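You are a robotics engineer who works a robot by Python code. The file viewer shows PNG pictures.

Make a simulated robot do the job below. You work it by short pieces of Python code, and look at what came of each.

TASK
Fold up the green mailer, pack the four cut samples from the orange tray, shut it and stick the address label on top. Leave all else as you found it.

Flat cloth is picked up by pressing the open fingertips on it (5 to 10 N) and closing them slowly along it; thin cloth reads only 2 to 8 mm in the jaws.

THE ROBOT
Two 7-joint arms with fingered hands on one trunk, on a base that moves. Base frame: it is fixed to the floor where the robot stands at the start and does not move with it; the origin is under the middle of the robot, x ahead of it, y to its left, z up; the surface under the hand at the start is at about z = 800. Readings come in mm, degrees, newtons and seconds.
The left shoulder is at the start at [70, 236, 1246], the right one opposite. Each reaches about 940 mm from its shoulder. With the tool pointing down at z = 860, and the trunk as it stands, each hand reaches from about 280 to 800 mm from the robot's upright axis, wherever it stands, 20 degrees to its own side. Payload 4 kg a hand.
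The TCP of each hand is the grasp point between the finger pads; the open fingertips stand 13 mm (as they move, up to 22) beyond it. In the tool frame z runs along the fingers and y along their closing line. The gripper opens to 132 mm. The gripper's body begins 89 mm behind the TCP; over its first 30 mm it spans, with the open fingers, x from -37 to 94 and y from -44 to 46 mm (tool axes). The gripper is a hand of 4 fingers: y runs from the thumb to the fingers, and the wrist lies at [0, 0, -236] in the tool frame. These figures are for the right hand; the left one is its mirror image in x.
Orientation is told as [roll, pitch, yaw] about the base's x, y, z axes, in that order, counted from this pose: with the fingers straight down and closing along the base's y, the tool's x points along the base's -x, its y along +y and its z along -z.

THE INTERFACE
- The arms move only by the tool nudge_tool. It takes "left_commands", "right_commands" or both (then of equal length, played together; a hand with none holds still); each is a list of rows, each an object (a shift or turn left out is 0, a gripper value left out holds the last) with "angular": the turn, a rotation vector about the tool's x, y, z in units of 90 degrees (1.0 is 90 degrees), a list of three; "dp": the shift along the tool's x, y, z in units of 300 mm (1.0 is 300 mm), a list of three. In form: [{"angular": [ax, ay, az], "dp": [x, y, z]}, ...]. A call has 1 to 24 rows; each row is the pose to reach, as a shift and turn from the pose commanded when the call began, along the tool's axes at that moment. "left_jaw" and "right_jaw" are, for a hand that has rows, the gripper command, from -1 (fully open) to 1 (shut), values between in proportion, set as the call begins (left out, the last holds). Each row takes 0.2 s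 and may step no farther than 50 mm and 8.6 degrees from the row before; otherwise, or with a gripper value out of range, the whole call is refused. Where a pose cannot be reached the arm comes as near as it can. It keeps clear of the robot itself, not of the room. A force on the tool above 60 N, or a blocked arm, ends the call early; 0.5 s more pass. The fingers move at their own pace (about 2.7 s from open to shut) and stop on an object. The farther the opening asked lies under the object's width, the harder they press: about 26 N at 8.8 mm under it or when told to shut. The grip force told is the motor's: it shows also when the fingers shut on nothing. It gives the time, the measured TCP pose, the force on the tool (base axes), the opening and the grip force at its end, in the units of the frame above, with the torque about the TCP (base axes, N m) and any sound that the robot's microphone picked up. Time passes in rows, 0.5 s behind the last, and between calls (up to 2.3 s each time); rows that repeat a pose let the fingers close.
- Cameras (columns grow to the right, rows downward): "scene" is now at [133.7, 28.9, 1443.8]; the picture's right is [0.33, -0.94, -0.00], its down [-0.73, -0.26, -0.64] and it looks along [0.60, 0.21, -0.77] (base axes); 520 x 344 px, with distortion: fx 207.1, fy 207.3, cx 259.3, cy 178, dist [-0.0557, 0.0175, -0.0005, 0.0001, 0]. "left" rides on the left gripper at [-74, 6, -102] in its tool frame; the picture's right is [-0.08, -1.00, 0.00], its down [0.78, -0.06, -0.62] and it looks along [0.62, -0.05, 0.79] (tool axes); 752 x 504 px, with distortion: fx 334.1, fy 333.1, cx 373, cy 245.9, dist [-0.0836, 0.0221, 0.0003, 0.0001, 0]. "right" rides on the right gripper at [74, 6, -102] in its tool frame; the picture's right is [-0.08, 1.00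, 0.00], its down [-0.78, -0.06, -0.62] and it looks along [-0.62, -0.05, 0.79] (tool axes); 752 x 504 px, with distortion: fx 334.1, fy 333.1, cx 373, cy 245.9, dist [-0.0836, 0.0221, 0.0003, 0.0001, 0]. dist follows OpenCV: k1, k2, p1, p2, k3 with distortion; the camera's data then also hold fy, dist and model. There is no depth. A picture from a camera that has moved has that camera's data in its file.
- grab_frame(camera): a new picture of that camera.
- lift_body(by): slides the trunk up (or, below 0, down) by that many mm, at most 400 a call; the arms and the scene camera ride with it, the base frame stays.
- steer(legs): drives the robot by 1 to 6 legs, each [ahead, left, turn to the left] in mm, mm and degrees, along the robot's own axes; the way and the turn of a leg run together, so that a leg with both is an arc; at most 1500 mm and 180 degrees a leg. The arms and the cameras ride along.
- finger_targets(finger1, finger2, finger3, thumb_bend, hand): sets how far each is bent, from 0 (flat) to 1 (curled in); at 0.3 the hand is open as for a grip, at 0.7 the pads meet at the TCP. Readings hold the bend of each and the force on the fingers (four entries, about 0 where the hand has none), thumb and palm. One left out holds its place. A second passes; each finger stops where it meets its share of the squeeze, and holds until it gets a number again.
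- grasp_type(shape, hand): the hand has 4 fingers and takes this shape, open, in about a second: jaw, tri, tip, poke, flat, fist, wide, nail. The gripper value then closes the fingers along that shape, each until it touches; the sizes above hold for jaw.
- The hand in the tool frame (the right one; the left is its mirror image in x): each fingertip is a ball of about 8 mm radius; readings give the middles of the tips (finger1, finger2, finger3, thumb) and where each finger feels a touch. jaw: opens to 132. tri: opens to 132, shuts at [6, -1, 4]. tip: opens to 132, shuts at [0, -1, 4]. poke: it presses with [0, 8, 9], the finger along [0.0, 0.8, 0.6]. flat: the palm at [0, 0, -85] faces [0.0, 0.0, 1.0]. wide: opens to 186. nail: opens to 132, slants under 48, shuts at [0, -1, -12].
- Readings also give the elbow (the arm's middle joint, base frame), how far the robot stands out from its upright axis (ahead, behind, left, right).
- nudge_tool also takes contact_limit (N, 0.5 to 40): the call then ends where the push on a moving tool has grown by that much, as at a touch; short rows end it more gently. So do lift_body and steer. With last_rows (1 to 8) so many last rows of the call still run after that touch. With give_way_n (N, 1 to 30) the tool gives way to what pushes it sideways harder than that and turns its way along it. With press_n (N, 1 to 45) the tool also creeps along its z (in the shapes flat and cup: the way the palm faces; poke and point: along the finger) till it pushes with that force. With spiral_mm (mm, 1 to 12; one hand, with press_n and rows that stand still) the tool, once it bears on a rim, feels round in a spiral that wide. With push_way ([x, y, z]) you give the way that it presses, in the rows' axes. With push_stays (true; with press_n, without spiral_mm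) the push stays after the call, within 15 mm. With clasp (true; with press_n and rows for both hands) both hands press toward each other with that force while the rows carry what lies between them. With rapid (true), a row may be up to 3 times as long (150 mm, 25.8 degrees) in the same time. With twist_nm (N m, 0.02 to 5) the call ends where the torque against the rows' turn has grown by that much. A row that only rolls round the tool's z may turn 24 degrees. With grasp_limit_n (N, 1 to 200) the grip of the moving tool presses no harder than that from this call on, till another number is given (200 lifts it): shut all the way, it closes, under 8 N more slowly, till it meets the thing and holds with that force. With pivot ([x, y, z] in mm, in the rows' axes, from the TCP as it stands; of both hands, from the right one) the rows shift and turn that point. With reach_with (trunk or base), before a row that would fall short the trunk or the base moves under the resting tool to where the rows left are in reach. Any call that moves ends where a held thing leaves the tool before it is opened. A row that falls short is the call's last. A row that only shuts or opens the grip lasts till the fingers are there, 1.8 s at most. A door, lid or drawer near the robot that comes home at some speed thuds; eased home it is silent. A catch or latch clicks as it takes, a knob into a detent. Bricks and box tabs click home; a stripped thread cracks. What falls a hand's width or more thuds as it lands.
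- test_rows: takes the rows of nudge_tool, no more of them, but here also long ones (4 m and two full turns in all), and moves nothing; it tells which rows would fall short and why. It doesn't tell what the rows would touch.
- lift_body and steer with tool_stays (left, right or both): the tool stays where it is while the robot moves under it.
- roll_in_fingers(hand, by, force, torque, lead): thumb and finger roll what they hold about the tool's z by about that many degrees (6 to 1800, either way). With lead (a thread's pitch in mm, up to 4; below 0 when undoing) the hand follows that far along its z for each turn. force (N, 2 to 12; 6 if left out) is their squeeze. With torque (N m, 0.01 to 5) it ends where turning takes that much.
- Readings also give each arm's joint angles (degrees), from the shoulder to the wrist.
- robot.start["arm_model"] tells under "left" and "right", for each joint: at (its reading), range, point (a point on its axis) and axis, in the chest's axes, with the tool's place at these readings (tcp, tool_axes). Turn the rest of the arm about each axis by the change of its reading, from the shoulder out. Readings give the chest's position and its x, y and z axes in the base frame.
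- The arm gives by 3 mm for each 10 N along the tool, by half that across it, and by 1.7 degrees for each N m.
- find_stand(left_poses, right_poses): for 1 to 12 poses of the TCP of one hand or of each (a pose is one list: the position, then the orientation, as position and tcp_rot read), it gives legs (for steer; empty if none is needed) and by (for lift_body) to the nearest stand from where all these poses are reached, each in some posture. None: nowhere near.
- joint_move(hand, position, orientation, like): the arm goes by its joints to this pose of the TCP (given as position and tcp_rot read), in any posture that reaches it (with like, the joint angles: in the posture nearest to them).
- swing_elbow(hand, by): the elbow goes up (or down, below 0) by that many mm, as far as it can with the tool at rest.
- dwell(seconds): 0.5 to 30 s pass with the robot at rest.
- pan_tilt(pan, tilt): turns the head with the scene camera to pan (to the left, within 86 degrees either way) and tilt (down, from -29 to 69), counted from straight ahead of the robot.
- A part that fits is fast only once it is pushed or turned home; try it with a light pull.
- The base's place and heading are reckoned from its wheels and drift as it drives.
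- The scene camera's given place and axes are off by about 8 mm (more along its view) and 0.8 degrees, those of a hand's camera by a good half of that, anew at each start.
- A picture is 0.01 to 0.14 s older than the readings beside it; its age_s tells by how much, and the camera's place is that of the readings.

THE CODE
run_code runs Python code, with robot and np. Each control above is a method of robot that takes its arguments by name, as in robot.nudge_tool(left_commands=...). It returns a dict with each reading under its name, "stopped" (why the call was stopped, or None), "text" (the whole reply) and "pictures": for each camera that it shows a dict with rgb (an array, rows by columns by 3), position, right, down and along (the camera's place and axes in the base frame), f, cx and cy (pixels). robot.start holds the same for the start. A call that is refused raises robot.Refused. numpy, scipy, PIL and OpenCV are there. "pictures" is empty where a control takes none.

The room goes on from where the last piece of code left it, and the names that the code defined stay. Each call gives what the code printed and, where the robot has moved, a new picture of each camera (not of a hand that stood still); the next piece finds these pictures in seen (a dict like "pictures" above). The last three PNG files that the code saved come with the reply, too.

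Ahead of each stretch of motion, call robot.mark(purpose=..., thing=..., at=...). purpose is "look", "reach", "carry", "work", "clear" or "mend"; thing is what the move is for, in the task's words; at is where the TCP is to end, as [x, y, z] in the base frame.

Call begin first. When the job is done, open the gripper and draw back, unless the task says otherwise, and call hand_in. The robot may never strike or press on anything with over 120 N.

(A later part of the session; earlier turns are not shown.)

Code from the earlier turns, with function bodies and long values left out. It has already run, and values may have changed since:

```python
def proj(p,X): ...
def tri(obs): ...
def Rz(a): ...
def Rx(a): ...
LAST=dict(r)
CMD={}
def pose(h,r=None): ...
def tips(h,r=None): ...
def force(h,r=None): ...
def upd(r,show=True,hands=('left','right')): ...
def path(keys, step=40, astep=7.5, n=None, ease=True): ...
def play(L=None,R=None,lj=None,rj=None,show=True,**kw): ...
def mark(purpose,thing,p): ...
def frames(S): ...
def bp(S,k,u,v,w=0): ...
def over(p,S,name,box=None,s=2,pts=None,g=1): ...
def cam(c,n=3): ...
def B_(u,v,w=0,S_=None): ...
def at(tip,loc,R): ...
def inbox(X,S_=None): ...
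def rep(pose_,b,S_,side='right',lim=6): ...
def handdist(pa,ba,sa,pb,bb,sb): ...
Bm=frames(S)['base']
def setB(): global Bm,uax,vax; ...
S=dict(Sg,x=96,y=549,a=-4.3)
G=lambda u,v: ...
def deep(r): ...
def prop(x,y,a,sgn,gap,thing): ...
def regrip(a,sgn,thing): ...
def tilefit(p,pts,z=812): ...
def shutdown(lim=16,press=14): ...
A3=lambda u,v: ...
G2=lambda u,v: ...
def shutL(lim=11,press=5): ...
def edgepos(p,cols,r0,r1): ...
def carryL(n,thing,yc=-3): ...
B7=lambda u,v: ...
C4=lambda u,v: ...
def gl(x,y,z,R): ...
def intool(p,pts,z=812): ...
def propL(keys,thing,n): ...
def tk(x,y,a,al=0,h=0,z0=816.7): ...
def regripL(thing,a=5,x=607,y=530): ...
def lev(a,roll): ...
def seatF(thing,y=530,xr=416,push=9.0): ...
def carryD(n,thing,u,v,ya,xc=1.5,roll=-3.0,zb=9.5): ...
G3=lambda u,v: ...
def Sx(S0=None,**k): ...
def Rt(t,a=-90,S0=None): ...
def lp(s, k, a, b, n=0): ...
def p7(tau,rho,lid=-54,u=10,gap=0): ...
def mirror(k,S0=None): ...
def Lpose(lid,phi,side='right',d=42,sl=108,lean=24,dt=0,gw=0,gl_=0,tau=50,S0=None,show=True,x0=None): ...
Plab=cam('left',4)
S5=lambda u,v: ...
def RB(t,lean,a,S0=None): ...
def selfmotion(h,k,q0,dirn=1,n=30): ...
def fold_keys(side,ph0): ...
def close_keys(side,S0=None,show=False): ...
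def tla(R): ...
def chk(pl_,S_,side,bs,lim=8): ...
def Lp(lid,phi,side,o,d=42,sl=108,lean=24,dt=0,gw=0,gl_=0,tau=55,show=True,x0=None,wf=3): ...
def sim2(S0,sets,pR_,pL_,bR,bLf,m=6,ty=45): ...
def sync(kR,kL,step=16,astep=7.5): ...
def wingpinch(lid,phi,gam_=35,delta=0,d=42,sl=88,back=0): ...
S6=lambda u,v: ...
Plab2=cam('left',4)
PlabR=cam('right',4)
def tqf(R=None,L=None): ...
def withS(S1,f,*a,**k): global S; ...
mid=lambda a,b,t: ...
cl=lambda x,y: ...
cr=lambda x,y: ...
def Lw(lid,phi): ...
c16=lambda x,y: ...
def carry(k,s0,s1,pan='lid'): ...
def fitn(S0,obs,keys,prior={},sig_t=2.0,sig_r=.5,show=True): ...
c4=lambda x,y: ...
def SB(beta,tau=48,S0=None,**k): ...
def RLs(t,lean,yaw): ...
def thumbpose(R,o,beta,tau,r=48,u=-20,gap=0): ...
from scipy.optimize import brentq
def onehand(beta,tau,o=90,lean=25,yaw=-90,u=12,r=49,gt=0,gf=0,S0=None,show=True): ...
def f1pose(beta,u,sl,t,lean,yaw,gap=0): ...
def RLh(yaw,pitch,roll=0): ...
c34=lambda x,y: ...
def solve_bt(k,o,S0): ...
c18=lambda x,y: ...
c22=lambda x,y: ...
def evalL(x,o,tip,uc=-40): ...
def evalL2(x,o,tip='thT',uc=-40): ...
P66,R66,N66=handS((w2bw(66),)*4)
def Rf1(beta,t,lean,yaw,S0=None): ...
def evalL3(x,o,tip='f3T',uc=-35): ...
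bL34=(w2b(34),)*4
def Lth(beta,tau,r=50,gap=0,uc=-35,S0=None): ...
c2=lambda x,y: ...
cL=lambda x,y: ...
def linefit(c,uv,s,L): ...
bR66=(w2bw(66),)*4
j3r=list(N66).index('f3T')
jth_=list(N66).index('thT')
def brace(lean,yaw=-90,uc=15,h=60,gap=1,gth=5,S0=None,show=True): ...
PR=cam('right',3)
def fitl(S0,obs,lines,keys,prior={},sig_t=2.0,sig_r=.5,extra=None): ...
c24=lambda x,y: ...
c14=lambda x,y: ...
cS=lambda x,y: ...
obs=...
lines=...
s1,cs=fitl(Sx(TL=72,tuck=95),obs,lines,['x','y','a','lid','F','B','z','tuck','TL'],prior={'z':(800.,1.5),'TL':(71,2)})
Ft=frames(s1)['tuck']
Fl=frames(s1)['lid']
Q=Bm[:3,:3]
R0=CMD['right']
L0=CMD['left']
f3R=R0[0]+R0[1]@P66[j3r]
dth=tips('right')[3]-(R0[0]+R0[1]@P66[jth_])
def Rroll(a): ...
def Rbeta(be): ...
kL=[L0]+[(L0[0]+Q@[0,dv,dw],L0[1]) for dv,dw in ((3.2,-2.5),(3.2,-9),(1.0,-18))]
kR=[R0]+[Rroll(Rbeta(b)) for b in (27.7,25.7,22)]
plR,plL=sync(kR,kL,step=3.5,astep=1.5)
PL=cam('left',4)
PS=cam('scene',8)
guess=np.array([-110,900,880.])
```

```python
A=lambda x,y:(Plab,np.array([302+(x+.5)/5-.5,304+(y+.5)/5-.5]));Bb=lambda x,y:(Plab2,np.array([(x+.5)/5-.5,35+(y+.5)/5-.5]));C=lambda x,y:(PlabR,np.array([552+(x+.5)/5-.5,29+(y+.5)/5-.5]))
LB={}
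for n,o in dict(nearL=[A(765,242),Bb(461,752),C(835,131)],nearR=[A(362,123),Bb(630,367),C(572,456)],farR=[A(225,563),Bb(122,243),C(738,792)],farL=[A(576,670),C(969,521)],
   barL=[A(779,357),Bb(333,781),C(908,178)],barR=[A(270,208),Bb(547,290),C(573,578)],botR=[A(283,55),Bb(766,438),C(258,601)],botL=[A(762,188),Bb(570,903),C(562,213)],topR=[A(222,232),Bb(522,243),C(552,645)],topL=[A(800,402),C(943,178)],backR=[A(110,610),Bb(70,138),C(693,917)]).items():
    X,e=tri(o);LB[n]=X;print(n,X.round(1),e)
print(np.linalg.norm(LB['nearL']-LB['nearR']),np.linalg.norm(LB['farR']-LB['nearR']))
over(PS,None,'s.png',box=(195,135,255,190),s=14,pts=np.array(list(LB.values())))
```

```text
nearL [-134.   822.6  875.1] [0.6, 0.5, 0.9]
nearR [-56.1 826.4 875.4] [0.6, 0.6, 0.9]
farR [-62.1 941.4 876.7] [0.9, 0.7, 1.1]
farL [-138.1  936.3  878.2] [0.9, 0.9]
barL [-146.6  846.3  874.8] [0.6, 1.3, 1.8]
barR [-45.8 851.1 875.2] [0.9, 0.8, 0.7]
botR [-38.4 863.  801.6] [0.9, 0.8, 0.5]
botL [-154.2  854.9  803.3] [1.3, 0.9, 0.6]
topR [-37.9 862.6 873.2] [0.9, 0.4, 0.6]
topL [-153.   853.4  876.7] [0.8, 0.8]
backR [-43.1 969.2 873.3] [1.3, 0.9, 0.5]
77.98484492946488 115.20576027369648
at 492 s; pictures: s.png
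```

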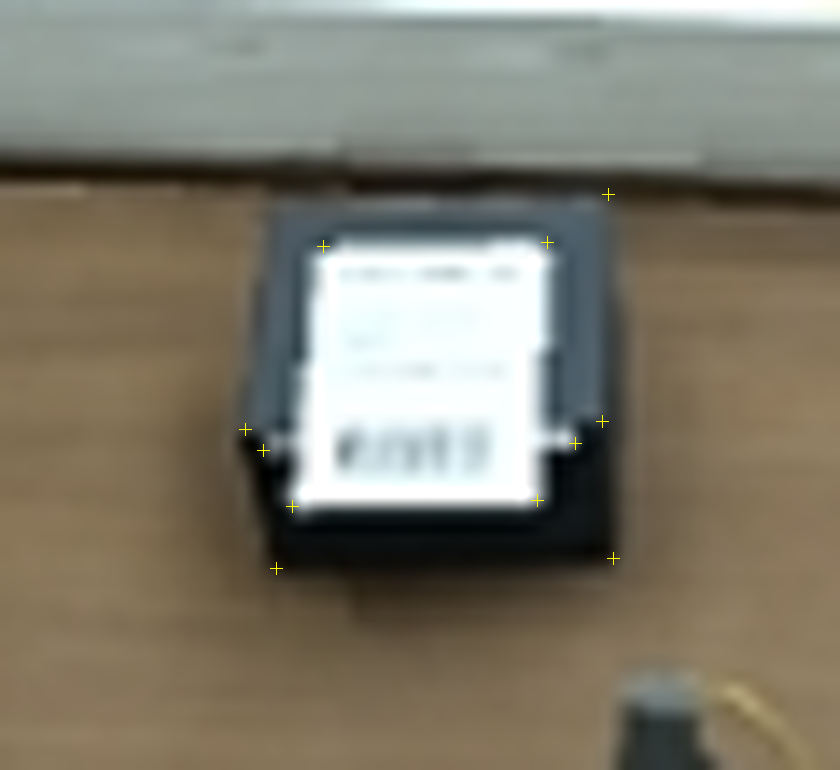

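```python
R1=CMD['right'];L1=CMD['left'];S22=SB(22.5,97)
kR=[R1]+[carry(R1,S22,SB(b,97)) for b in (19.5,15,8,-4)]
kL=[L1,(L1[0]+Q@[0,-2.5,-5.5],L1[1]),(L1[0]+Q@[-3,-14,-3],L1[1]),(L1[0]+Q@[-8,-24,8],L1[1]),(L1[0]+Q@[-16,-28,28],L1[1])]
for k,kr_,b in zip(kL[1:],kR[1:],(19.5,15,8,-1)): print(rep(k,bL34,SB(b,90+b*.35),'left',lim=8),'|',rep(kr_,bR66,SB(b,90),lim=6))
plR,plL=sync(kR,kL,step=5,astep=2.2);print(len(plR),tqf(plR,plL))
mark('work','lid',kR[-1][0])
r=play(L=plL,R=plR,contact_limit=10)
PL=cam('left',4);PS=cam('scene',8);PR=cam('right',3)
over(PL,None,'l.png',box=(200,0,650,504),s=2,g=.55);over(PS,None,'s.png',box=(170,200,290,300),s=8,g=.6)
print(inbox(tips('right')).round(1))
```

```text
tuck/f3T 2, tuck/f3d 4 | B/f2T 2, B/f2d 6, B/f3T -2, B/f3d 1, lid/f2T 2, lid/f3d 5, lid/thT -2, lid/thd 2
 | B/f2T 2, B/f2d 6, B/f3T -1, B/f3d 1, lid/f2T 2, lid/f3d 5, lid/thT -2, lid/thd 2
 | B/f2T 2, B/f2d 6, B/f3T 0, B/f3d 2, lid/f2T 2, lid/f3d 5, lid/thT -2, lid/thd 2
 | B/f2T 2, B/f2d 6, B/f3T 2, B/f3d 3, lid/f2T 2, lid/f2d 6, lid/f3d 5, lid/thT -6, lid/thd -2
13 every row is in reach
t 495.0 stopped: None
   right_touch [None, None, None, [-6.5, -49.1, 14.8]]
   left joints allow a turn about the tool's z of [240.0, -110.0]
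   right joints allow a turn about the tool's z of [70.0, -340.0]
  left [-68.8 376.1 927.8] z [ 56.  80. -21.] y [-49.  53.  69.] F [ 0.3 -0.  -0.4] M [ 0.  3. -1.] w 34.0 g 0.0 ff [0.1, 0.0, 0.1, 0.0, 0.0, 0.1] q [-29.  55. -59. 119.  38.  14.  62.]
  right [-28.9 552.7 890.6] z [-70.   4. -71.] y [  3. 100.   2.] F [1.4 0.4 9.5] M [-43.   5.   4.] w 66.7 g 0.0 ff [0.1, 0.0, 0.0, 0.0, 9.0, 0.1] q [ 47.  29. -78.  92. -42.  -8. 131.]
[[-16.8  95.4 103.6]
 [ -0.   95.7  87. ]
 [ 15.9  96.7  70.7]
 [  2.9  12.   86.5]]
at 495 s; pictures: scene, right, left, l.png, s.png
```

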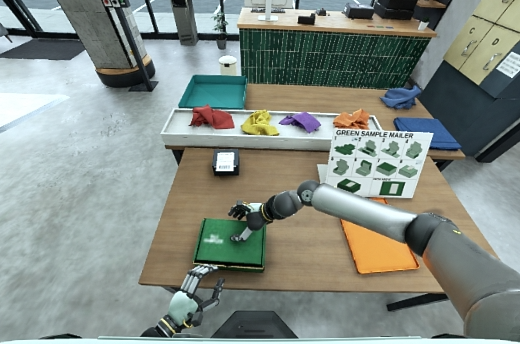

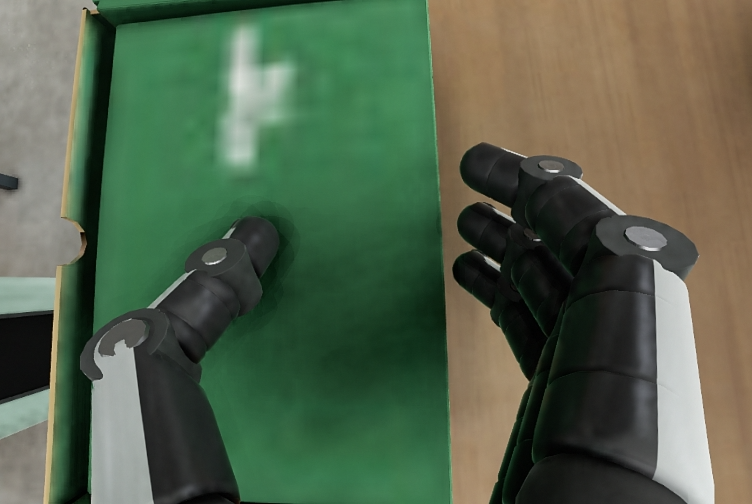

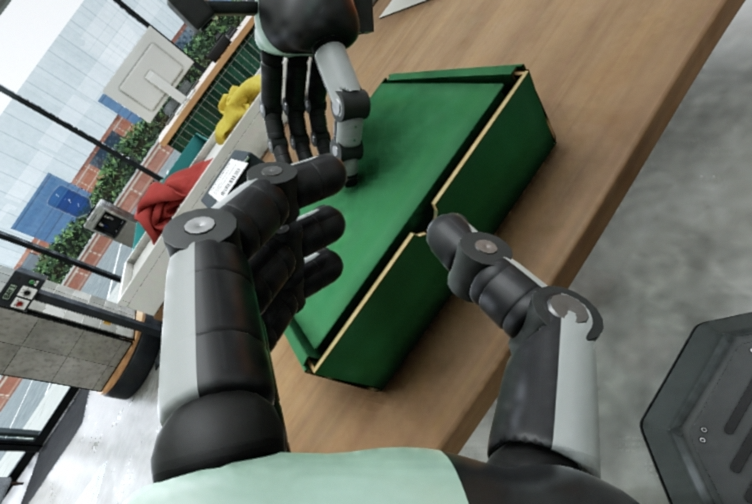

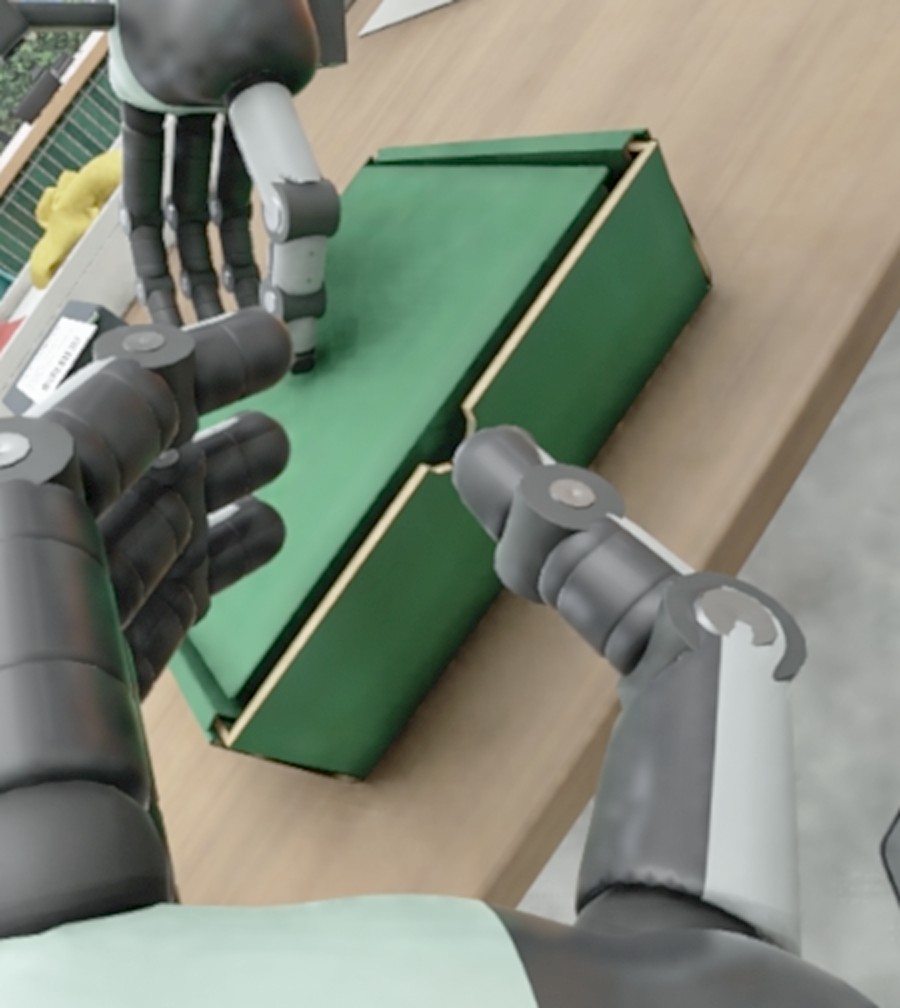

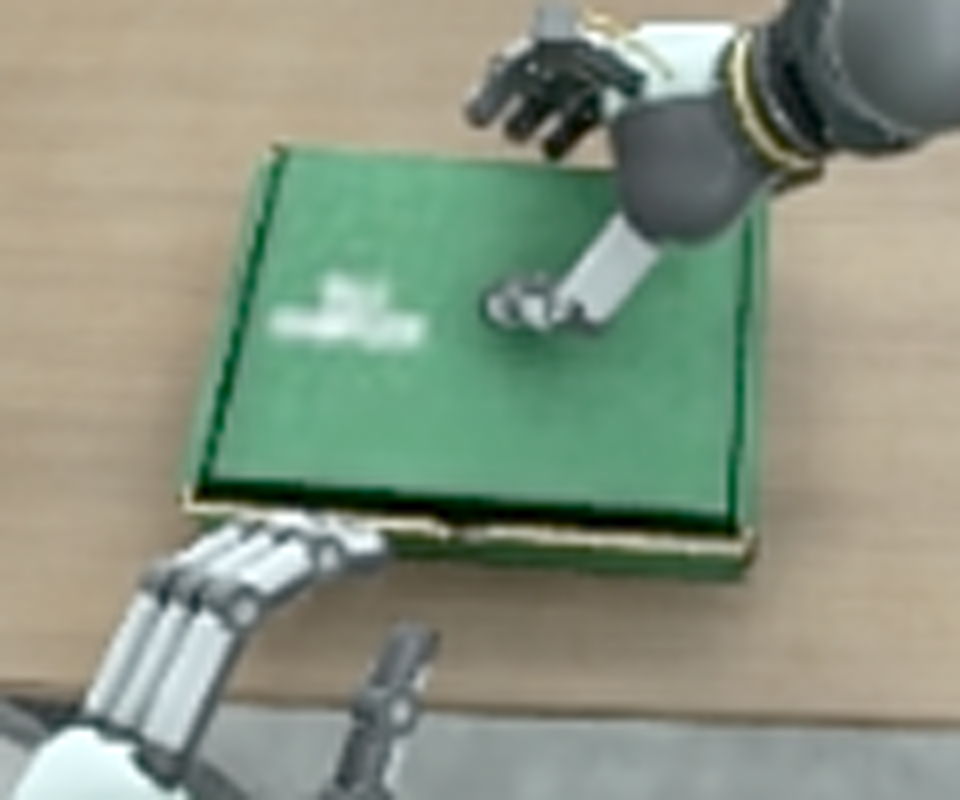

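```python
obs=[(PL,'F',(116,-151,-1),cL(655,144)),(PL,'R',(119,-78,-2),cL(711,285)),(PL,'L',(-119,-78,-2),cL(362,779)),(PL,'F',(-116,-151,-1),cL(228,743)),(PL,'lid',(108,304,-2),cL(607,168)),(PL,'lid',(-108,304,-2),cL(238,700)),(PL,'lid',(108,153,-2),cL(368,163)),
(PR,'lid',(-108,304,-2),np.array([117,26.])),(PR,'F',(-116,-151,-1),np.array([85,10.]))]
lines=[(PR,'lid',(153,-2),np.array([432,60.])),(PR,'lid',(153,-2),np.array([448,420.])),(PR,'lid',(304,-2),np.array([92,480.]))]
s1,cs=fitl(SB(-1,85),obs,lines,['x','y','a','lid','F','B','z'],prior={'z':(801.,1.5)});print('beta',180-s1['B']-s1['lid'])
S.update(s1);setB();Q=Bm[:3,:3]
print('lid centre',lp(S,'lid',0,228.5,-1).round(1),'front edge',inbox(lp(S,'lid',0,304,-1)).round(1),'hinge',inbox(lp(S,'lid',0,153,-1)).round(1))
QL=Rz(2.8);NEAR=(LB['nearL']+LB['nearR'])/2;NEAR[2]=875.5
def Rlab(yaw,pitch,roll=90,Q0=None):
    Q0=QL if Q0 is None else Q0
    z=Rz(-yaw)@Rx(-pitch)@np.array([0,1.,0]);y=Rz(-yaw)@np.array([-1.,0,0]);return Q0@np.c_[np.cross(y,z),y,z]@Rz(roll)
Rp=Rlab(10,20);PIN=np.array([0,-1,4.5])
kpin=at(NEAR+QL@[0,11,0],PIN,Rp);kpre=(kpin[0]+QL@[0,-42,5],Rp)
L0=CMD['left'];R0=CMD['right']
kL=[L0,(np.array([-98,430,985.]),Rlab(32,14,58)),(np.array([-112,600,990.]),Rlab(22,18,76)),(np.array([-102,725,935.]),Rlab(12,20,88)),kpre]
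RW=(B_(190,20,160),RB(0,16,-90))
kR=[R0,(R0[0]+Q@[28,0,48],RB(1,40,-90)),(B_(140,35,165),RB(0,26,-90)),(B_(180,24,162),RB(0,18,-90)),RW]
plR,plL=sync(kR,kL,step=32,astep=7);print(len(plR),tqf(plR,plL))
for i,(a,b) in enumerate(zip(plR,plL)): print(i,b[0].round(),rep(b,bL34,S,'left',lim=22),'|',rep(a,bR66,S,lim=10),'|',handdist(a,bR66,'right',b,bL34,'left')[0])
print(rep(kpin,bL34,S,'left',lim=40))
```

```text
{'x': -35.1, 'y': 503.6, 'a': -3.8, 'lid': 94.5, 'F': 84.7, 'B': 88.1, 'z': 800.9} 
res [ 0.7  0.7  1.2 -2.6 -1.7  0.5  1.4 -0.4  1.4  1.5 -0.9 -1.3 -2.4  1.3 -0.4  0.1  0.9 -0.2] [ 0.5 -0.4  0.4] 
cam [ 1.4 -0.3  0.6  0.4  0.1 -0.1 -1.4  0.3 -0.5  0.1 -0.4 -0.3]
beta -2.5999999999999943
lid centre [-34.8 508.1 874.9] front edge [  0.  -70.9  70.6] hinge [-0.  79.9 77.5]
15 every row is in reach
0 [-81. 393. 956.]  | B/f3T 6, lid/f3T 6 | 112
1 [-93. 414. 978.]  |  | 106
2 [-99. 438. 986.]  |  | 101
3 [-103.  466.  987.]  |  | 104
4 [-107.  498.  988.]  |  | 121
5 [-110.  532.  989.]  |  | 137
6 [-111.  566.  990.]  |  | 139
7 [-112.  598.  990.]  |  | 132
8 [-111.  628.  986.]  |  | 129
9 [-109.  658.  974.]  |  | 133
10 [-106.  687.  958.]  |  | 144
11 [-103.  715.  941.]  |  | 148
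12 [-100.  741.  924.]  |  | 157
13 [-97. 766. 905.]  |  | 171
14 [-94. 790. 883.]  |  | 186
B/wrist 36, lid/wrist 35, wL/wrist 38, L/wrist 39, Ls/wrist 37, Li/wrist 38, table/thd 32, table/thm 31, table/thp 40
at 495 s; pictures: scene
```

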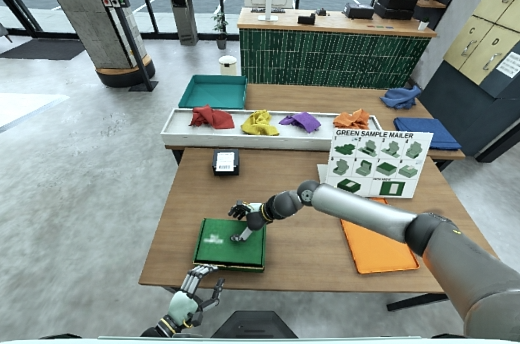

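```python
mark('reach','address label',kpre[0])
r=play(L=plL,R=plR)
PL=cam('left',4);PS=cam('scene',8);PR=cam('right',3)
pts=np.array(list(LB.values()))
over(PL,None,'l.png',s=1.7,pts=pts);over(PR,S,'r.png',s=1.5,g=.7);over(PS,S,'s.png',box=(170,135,300,300),s=6,g=.7)
print(LAST['left_elbow'])
```

```text
t 499.2 stopped: None
   left joints allow a turn about the tool's z of [280.0, -160.0]
   right joints allow a turn about the tool's z of [10.0, -340.0]
  left [-90.7 790.9 882.9] z [ 13.  93. -35.] y [ 5. 34. 94.] F [-0.2  0.  -0.5] M [-1. -1. -1.] w 34.0 g 0.1 ff [0.0, 0.0, 0.0, 0.0, 0.0, 0.1] q [ 19.  24. -52.  77.  23. -20.  37.]
  right [157.5 511.1 959.5] z [-28.   2. -96.] y [  6. 100.   1.] F [ 0.  -0.4  0.4] M [-0. -2. -1.] w 65.7 g 0.0 ff [0.0, 0.1, 0.0, 0.0, 0.1, 0.0] q [ 66.  45. -83. 118. -72. -15. 160.]
[527.2, -484.0, 1080.7]
at 499 s; pictures: scene, right, left, l.png, r.png, s.png
```

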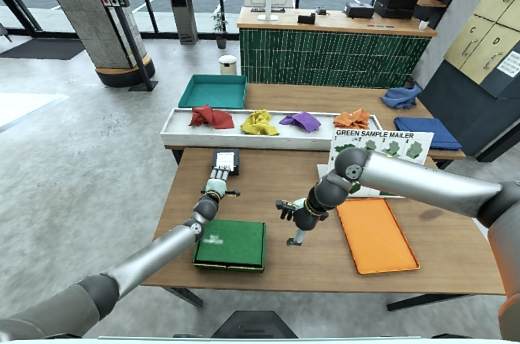

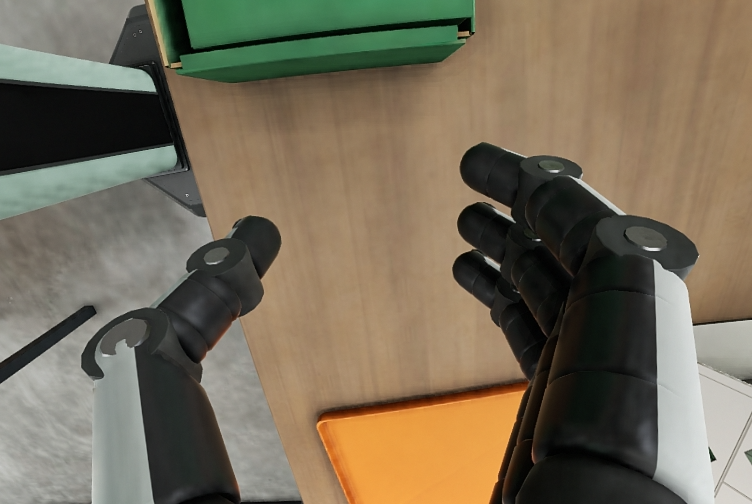

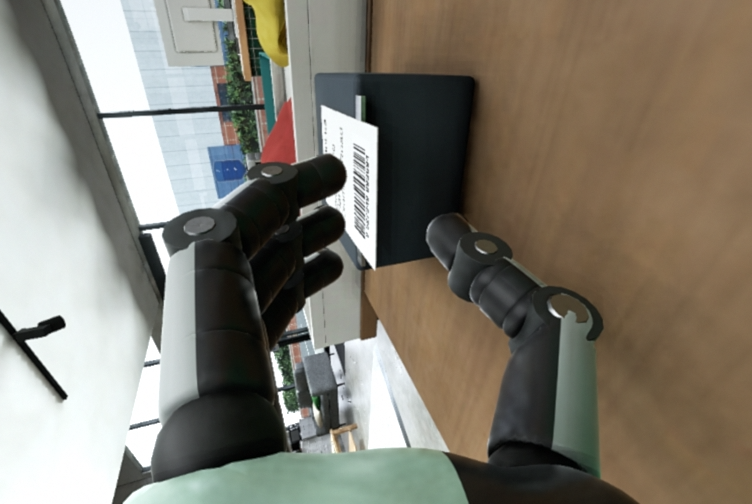

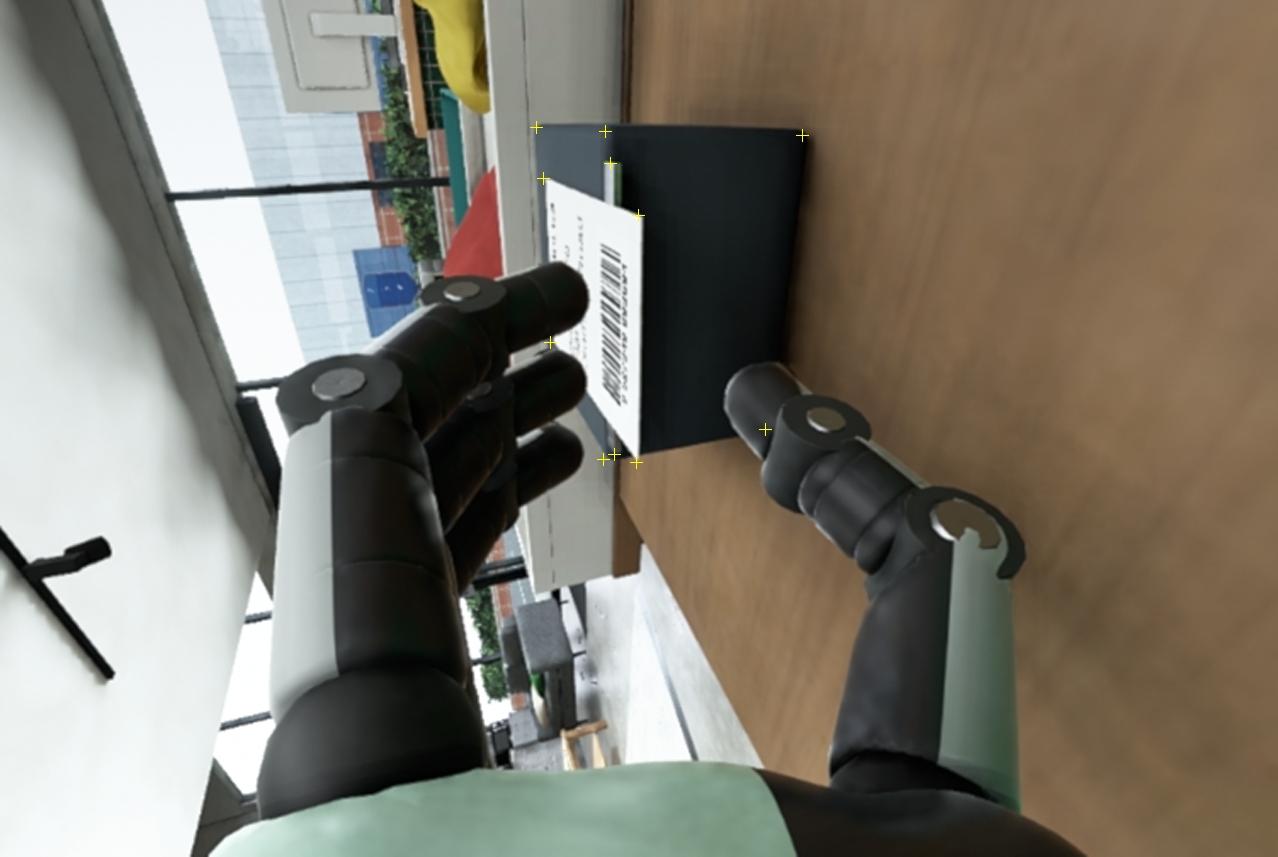

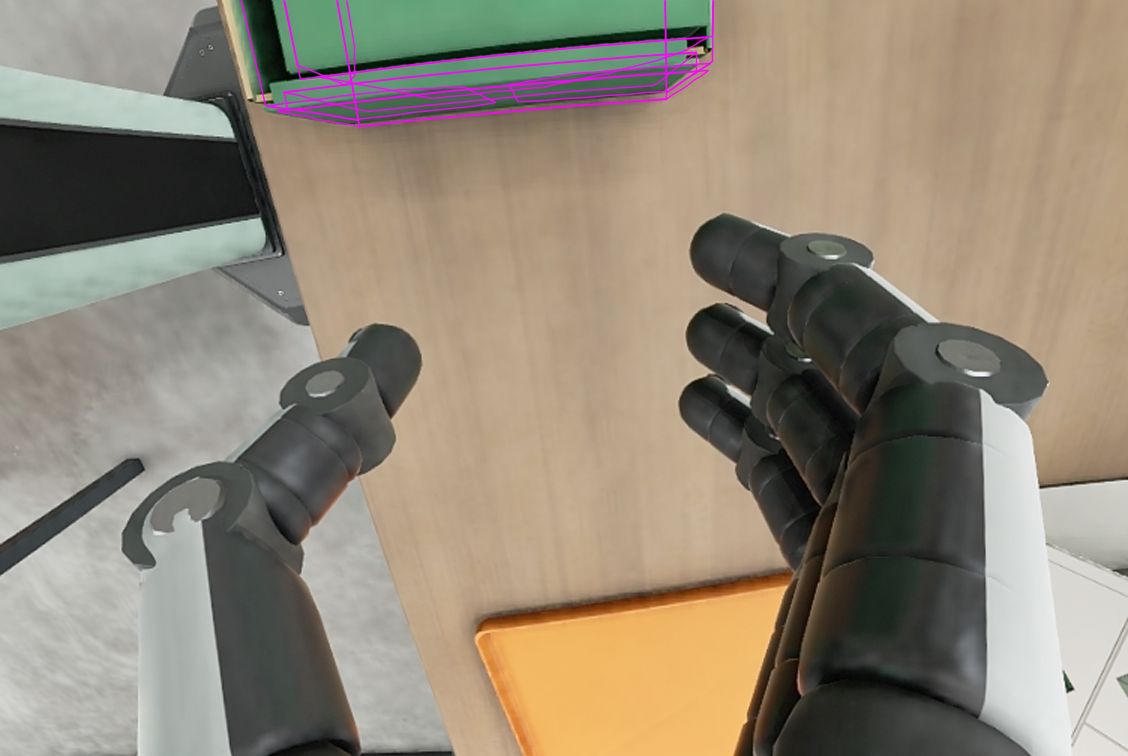

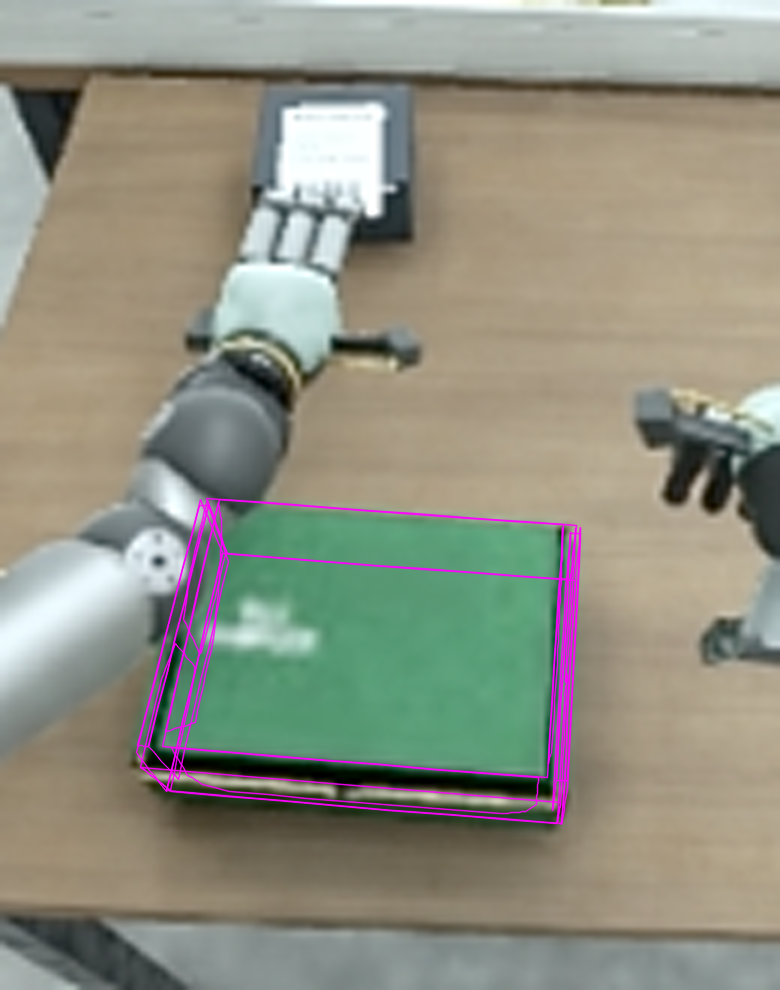

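```python
pm,Rm=pose('left');tgt=NEAR+QL@[.5,11,-1.]
d=tgt-(pm+Rm@PIN);print(d.round(1))
kp=(CMD['left'][0]+d,CMD['left'][1])
mark('reach','address label',kp[0])
play(L=path([CMD['left'],kp],n=4),show=False);print(force('left'),LAST['left_finger forces'])
r=play(L=[kp]*2,lj=1,grasp_limit_n=14)
print(r['left_fingertips'])
PL=cam('left',3);over(PL,None,'l.png',box=(200,40,560,400),s=3,pts=pts)
```

```text
[-4.9 40.8 -5.9]
[ 0.2  0.2 -0.4] [0.0, 0.1, 0.0, 0.0, 0.0, 0.0]
t 502.7 stopped: None
   left_mean force [-0.04, -0.31, 0.98]
   left_touch [[-23.1, 1.3, 6.3], [-0.2, 0.2, 7.5], [22.6, 0.0, 6.6], [0.3, -2.5, 0.4]]
   right_mean force [-0.17, -0.09, -0.05]
   left joints allow a turn about the tool's z of [290.0, -150.0]
  left [-95.7 833.8 880. ] z [ 13.  93. -34.] y [ 5. 34. 94.] F [0.1 1.7 1.8] M [ 8. -3.  0.] w 0.2 g 14.0 ff [3.8, 5.7, 3.3, 0.1, 7.2, 0.0] q [ 24.  20. -51.  67.  19. -16.  39.]
  right [157.5 511.1 959.5] z [-28.   2. -96.] y [  6. 100.   1.] F [0.1 0.8 0. ] M [-2.  0.  1.] w 65.7 g 0.0 ff [0.1, 0.0, 0.0, 0.1, 0.1, 0.0] q [ 66.  45. -83. 118. -72. -16. 160.]
[[-23.6, 7.0, 4.1], [-0.3, 5.6, 4.9], [22.3, 5.6, 5.3], [0.7, -8.4, 3.3]]
at 503 s; pictures: scene, left, l.png
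```

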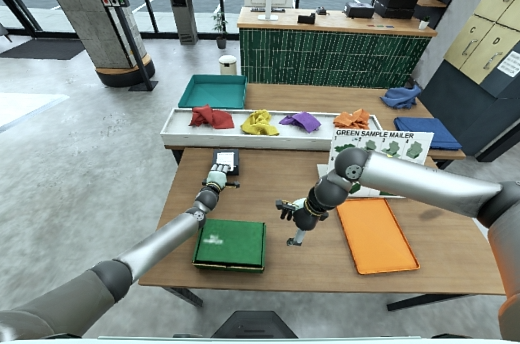

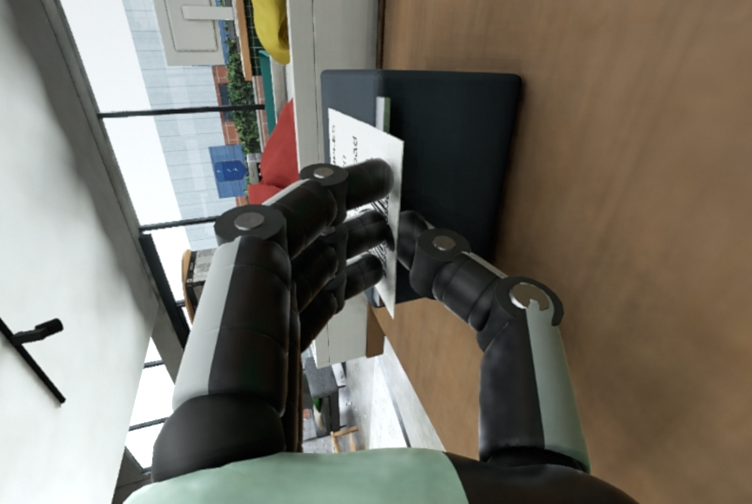

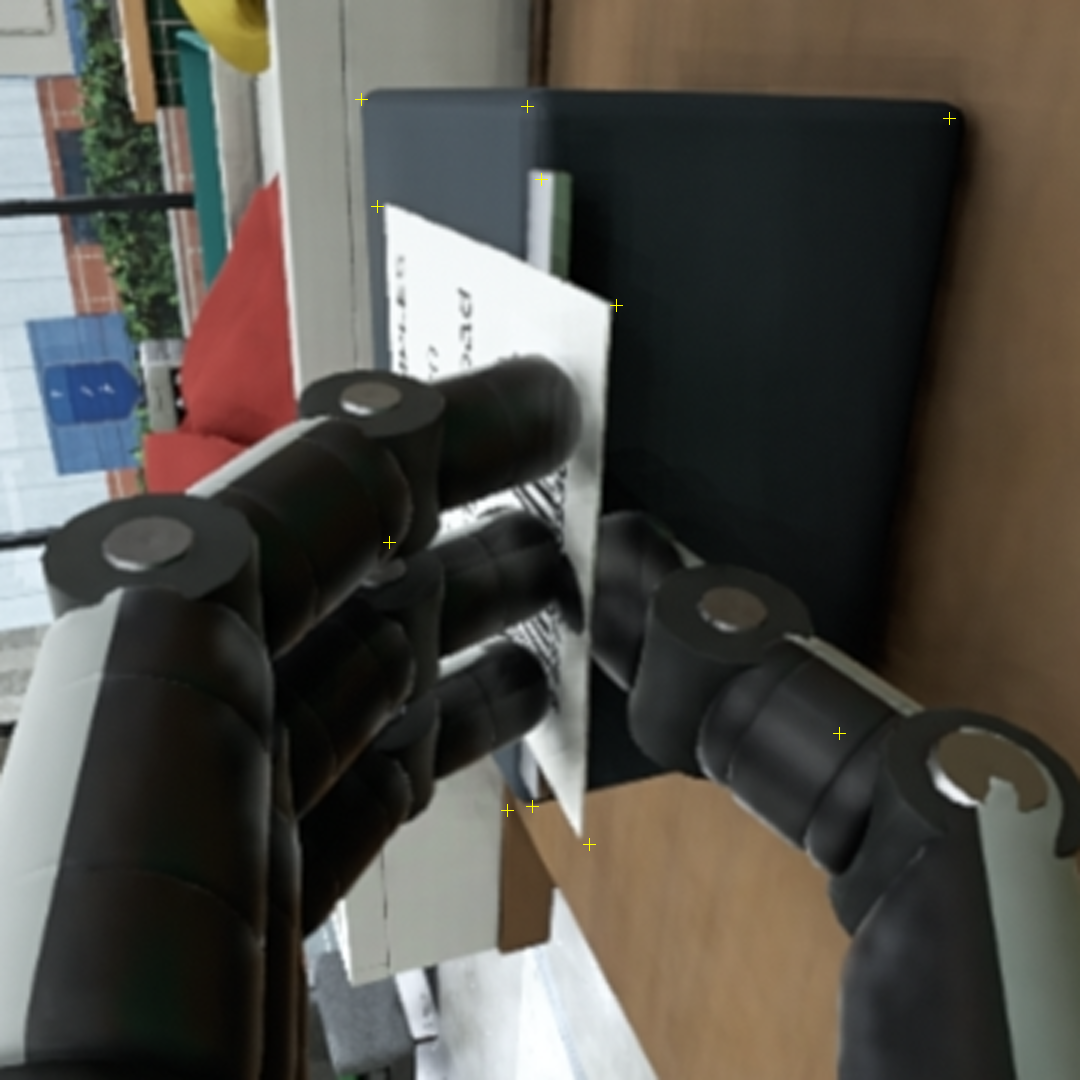

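```python
k0=CMD['left'];ks=[k0]+[(k0[0]+QL@[0,dy,dz],k0[1]) for dy,dz in ((-3,12),(-9,32),(-24,62))]
mark('work','address label',ks[-1][0])
r=play(L=path(ks,step=10),contact_limit=12)
PL=cam('left',4);PS=cam('scene',6);PR=cam('right',2)
over(PL,None,'l.png',box=(200,40,560,400),s=3,pts=pts);over(PS,None,'s.png',box=(190,130,270,200),s=12,pts=pts)
```

```text
t 505.8 stopped: None
   left_touch [None, [0.2, 2.1, 3.8], None, [-0.5, 1.2, 4.6]]
   left joints allow a turn about the tool's z of [280.0, -150.0]
  left [-93.5 807.6 939.3] z [ 13.  93. -35.] y [ 5. 34. 94.] F [-1.2 -0.1  0.3] M [-2. -4.  0.] w 0.0 g 14.1 ff [0.3, 7.6, 0.1, 0.0, 8.1, 0.0] q [ 22.  27. -50.  84.  20. -27.  37.]
  right [157.5 511.1 959.6] z [-28.   2. -96.] y [  6. 100.   1.] F [ 0.5 -0.6 -0.7] M [2. 1. 4.] w 65.7 g 0.0 ff [0.0, 0.0, 0.0, 0.1, 0.1, 0.1] q [ 66.  45. -83. 118. -72. -15. 160.]
at 506 s; pictures: scene, left, l.png, s.png
```

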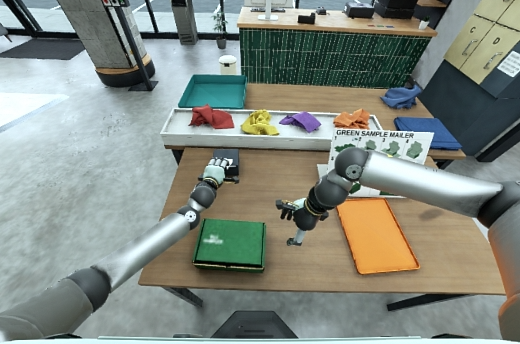

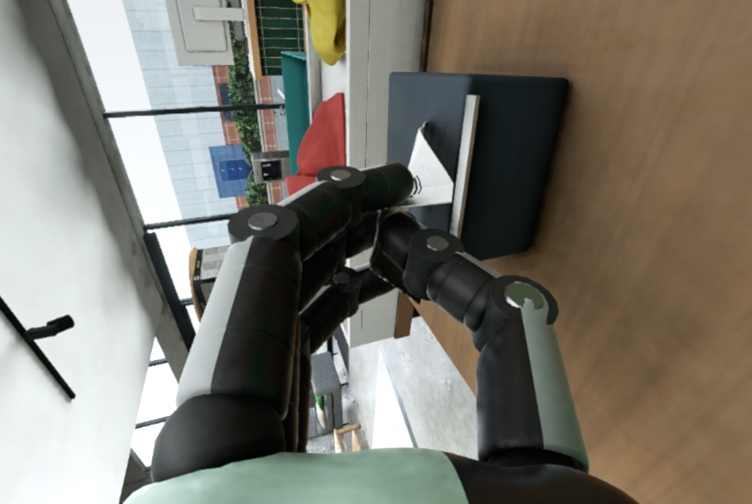

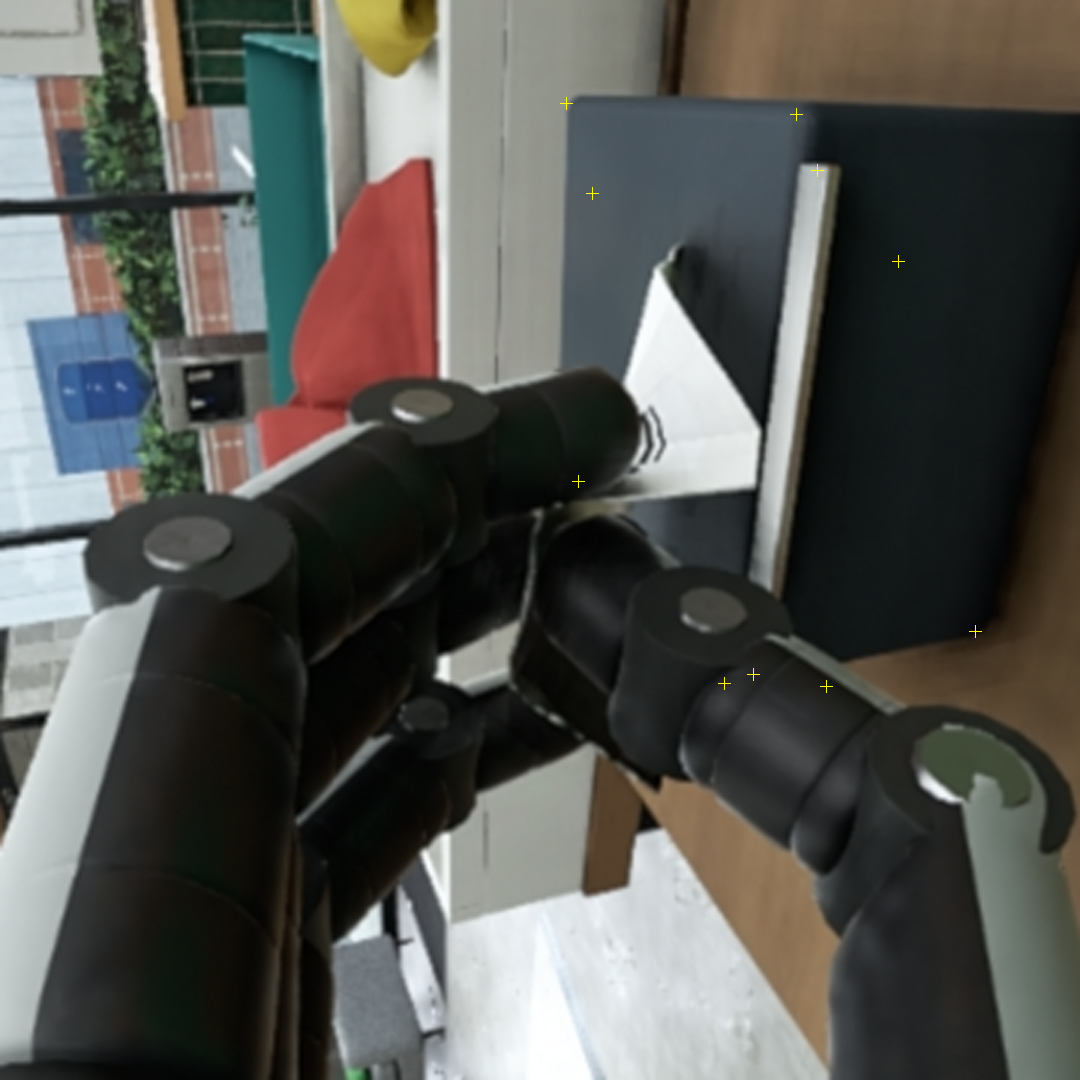

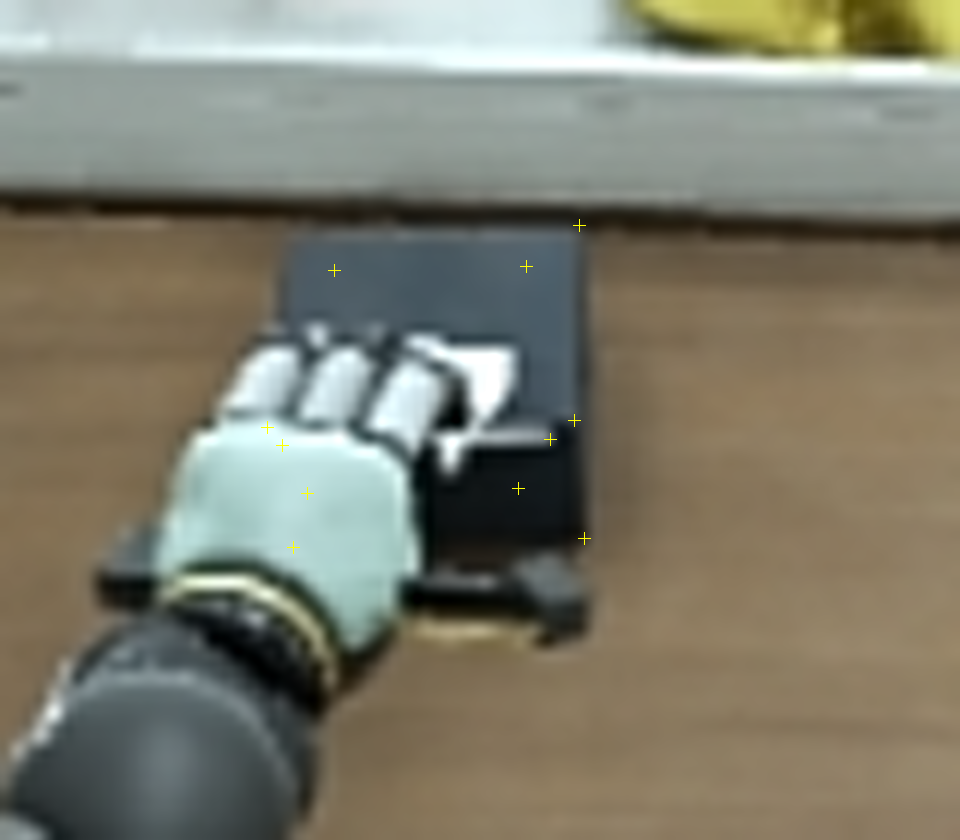

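```python
print(LAST['left_bend'],LAST['left_fingertips'],LAST['left_shape'])
PL=cam('left',8)
over(PL,None,'l.png',box=(330,100,490,330),s=5,g=.45)
print(robot.finger_targets.__doc__)
```

```text
[0.74, 0.7, 0.74, 0.73] [[-23.5, -0.1, 1.8], [-0.3, 6.7, 5.7], [23.8, -0.6, 2.1], [-0.1, -5.5, 2.4]] jaw
None
at 506 s; pictures: l.png
```

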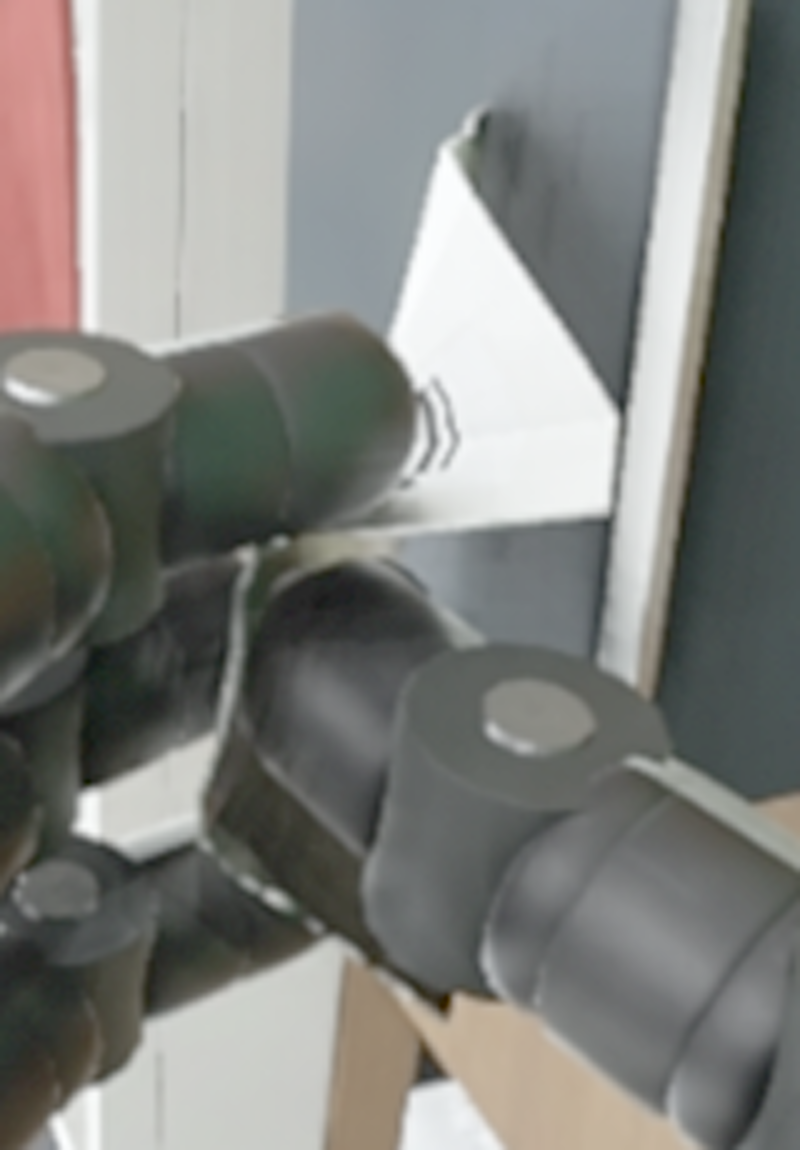

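```python
mark('mend','address label',CMD['left'][0])
r=upd(robot.finger_targets(finger1=0.67,finger2=0.76,finger3=0.67,thumb_bend=0.76,hand='left'))
print(r['left_bend'],r['left_fingertips'])
PL=cam('left',6);PS=cam('scene',6)
over(PL,None,'l.png',box=(250,60,560,380),s=3.2,g=.6,pts=pts);over(PS,None,'s.png',box=(190,130,270,200),s=12,pts=pts)
```

```text
t 506.7 stopped: None
   left_mean force [0.07, -0.16, -0.01]
   left_touch [None, [-0.8, 9.3, 4.4], None, [0.0, 9.5, 2.8]]
   right_mean force [0.04, -0.1, 0.01]
  left [-93.3 807.9 939.5] z [ 13.  93. -35.] y [ 5. 34. 94.] F [-0.5  0.2  0. ] M [ 0.  3. -1.] w 11.2 g 5.1 ff [0.0, 4.8, 0.1, 0.0, 5.9, 0.1] q [ 22.  27. -50.  84.  20. -27.  37.]
  right [157.4 511.2 959.5] z [-28.   2. -96.] y [  6. 100.   1.] F [ 0.6 -0.2 -0.3] M [-1.  2. -2.] w 65.7 g 0.0 ff [0.0, 0.0, 0.1, 0.0, 0.0, 0.0] q [ 66.  45. -83. 118. -72. -15. 160.]
[0.68, 0.66, 0.68, 0.8] [[-23.2, 11.8, 4.4], [0.4, 14.6, 6.3], [23.4, 11.3, 4.7], [0.2, 4.5, -4.8]]
at 507 s; pictures: scene, left, l.png, s.png
```

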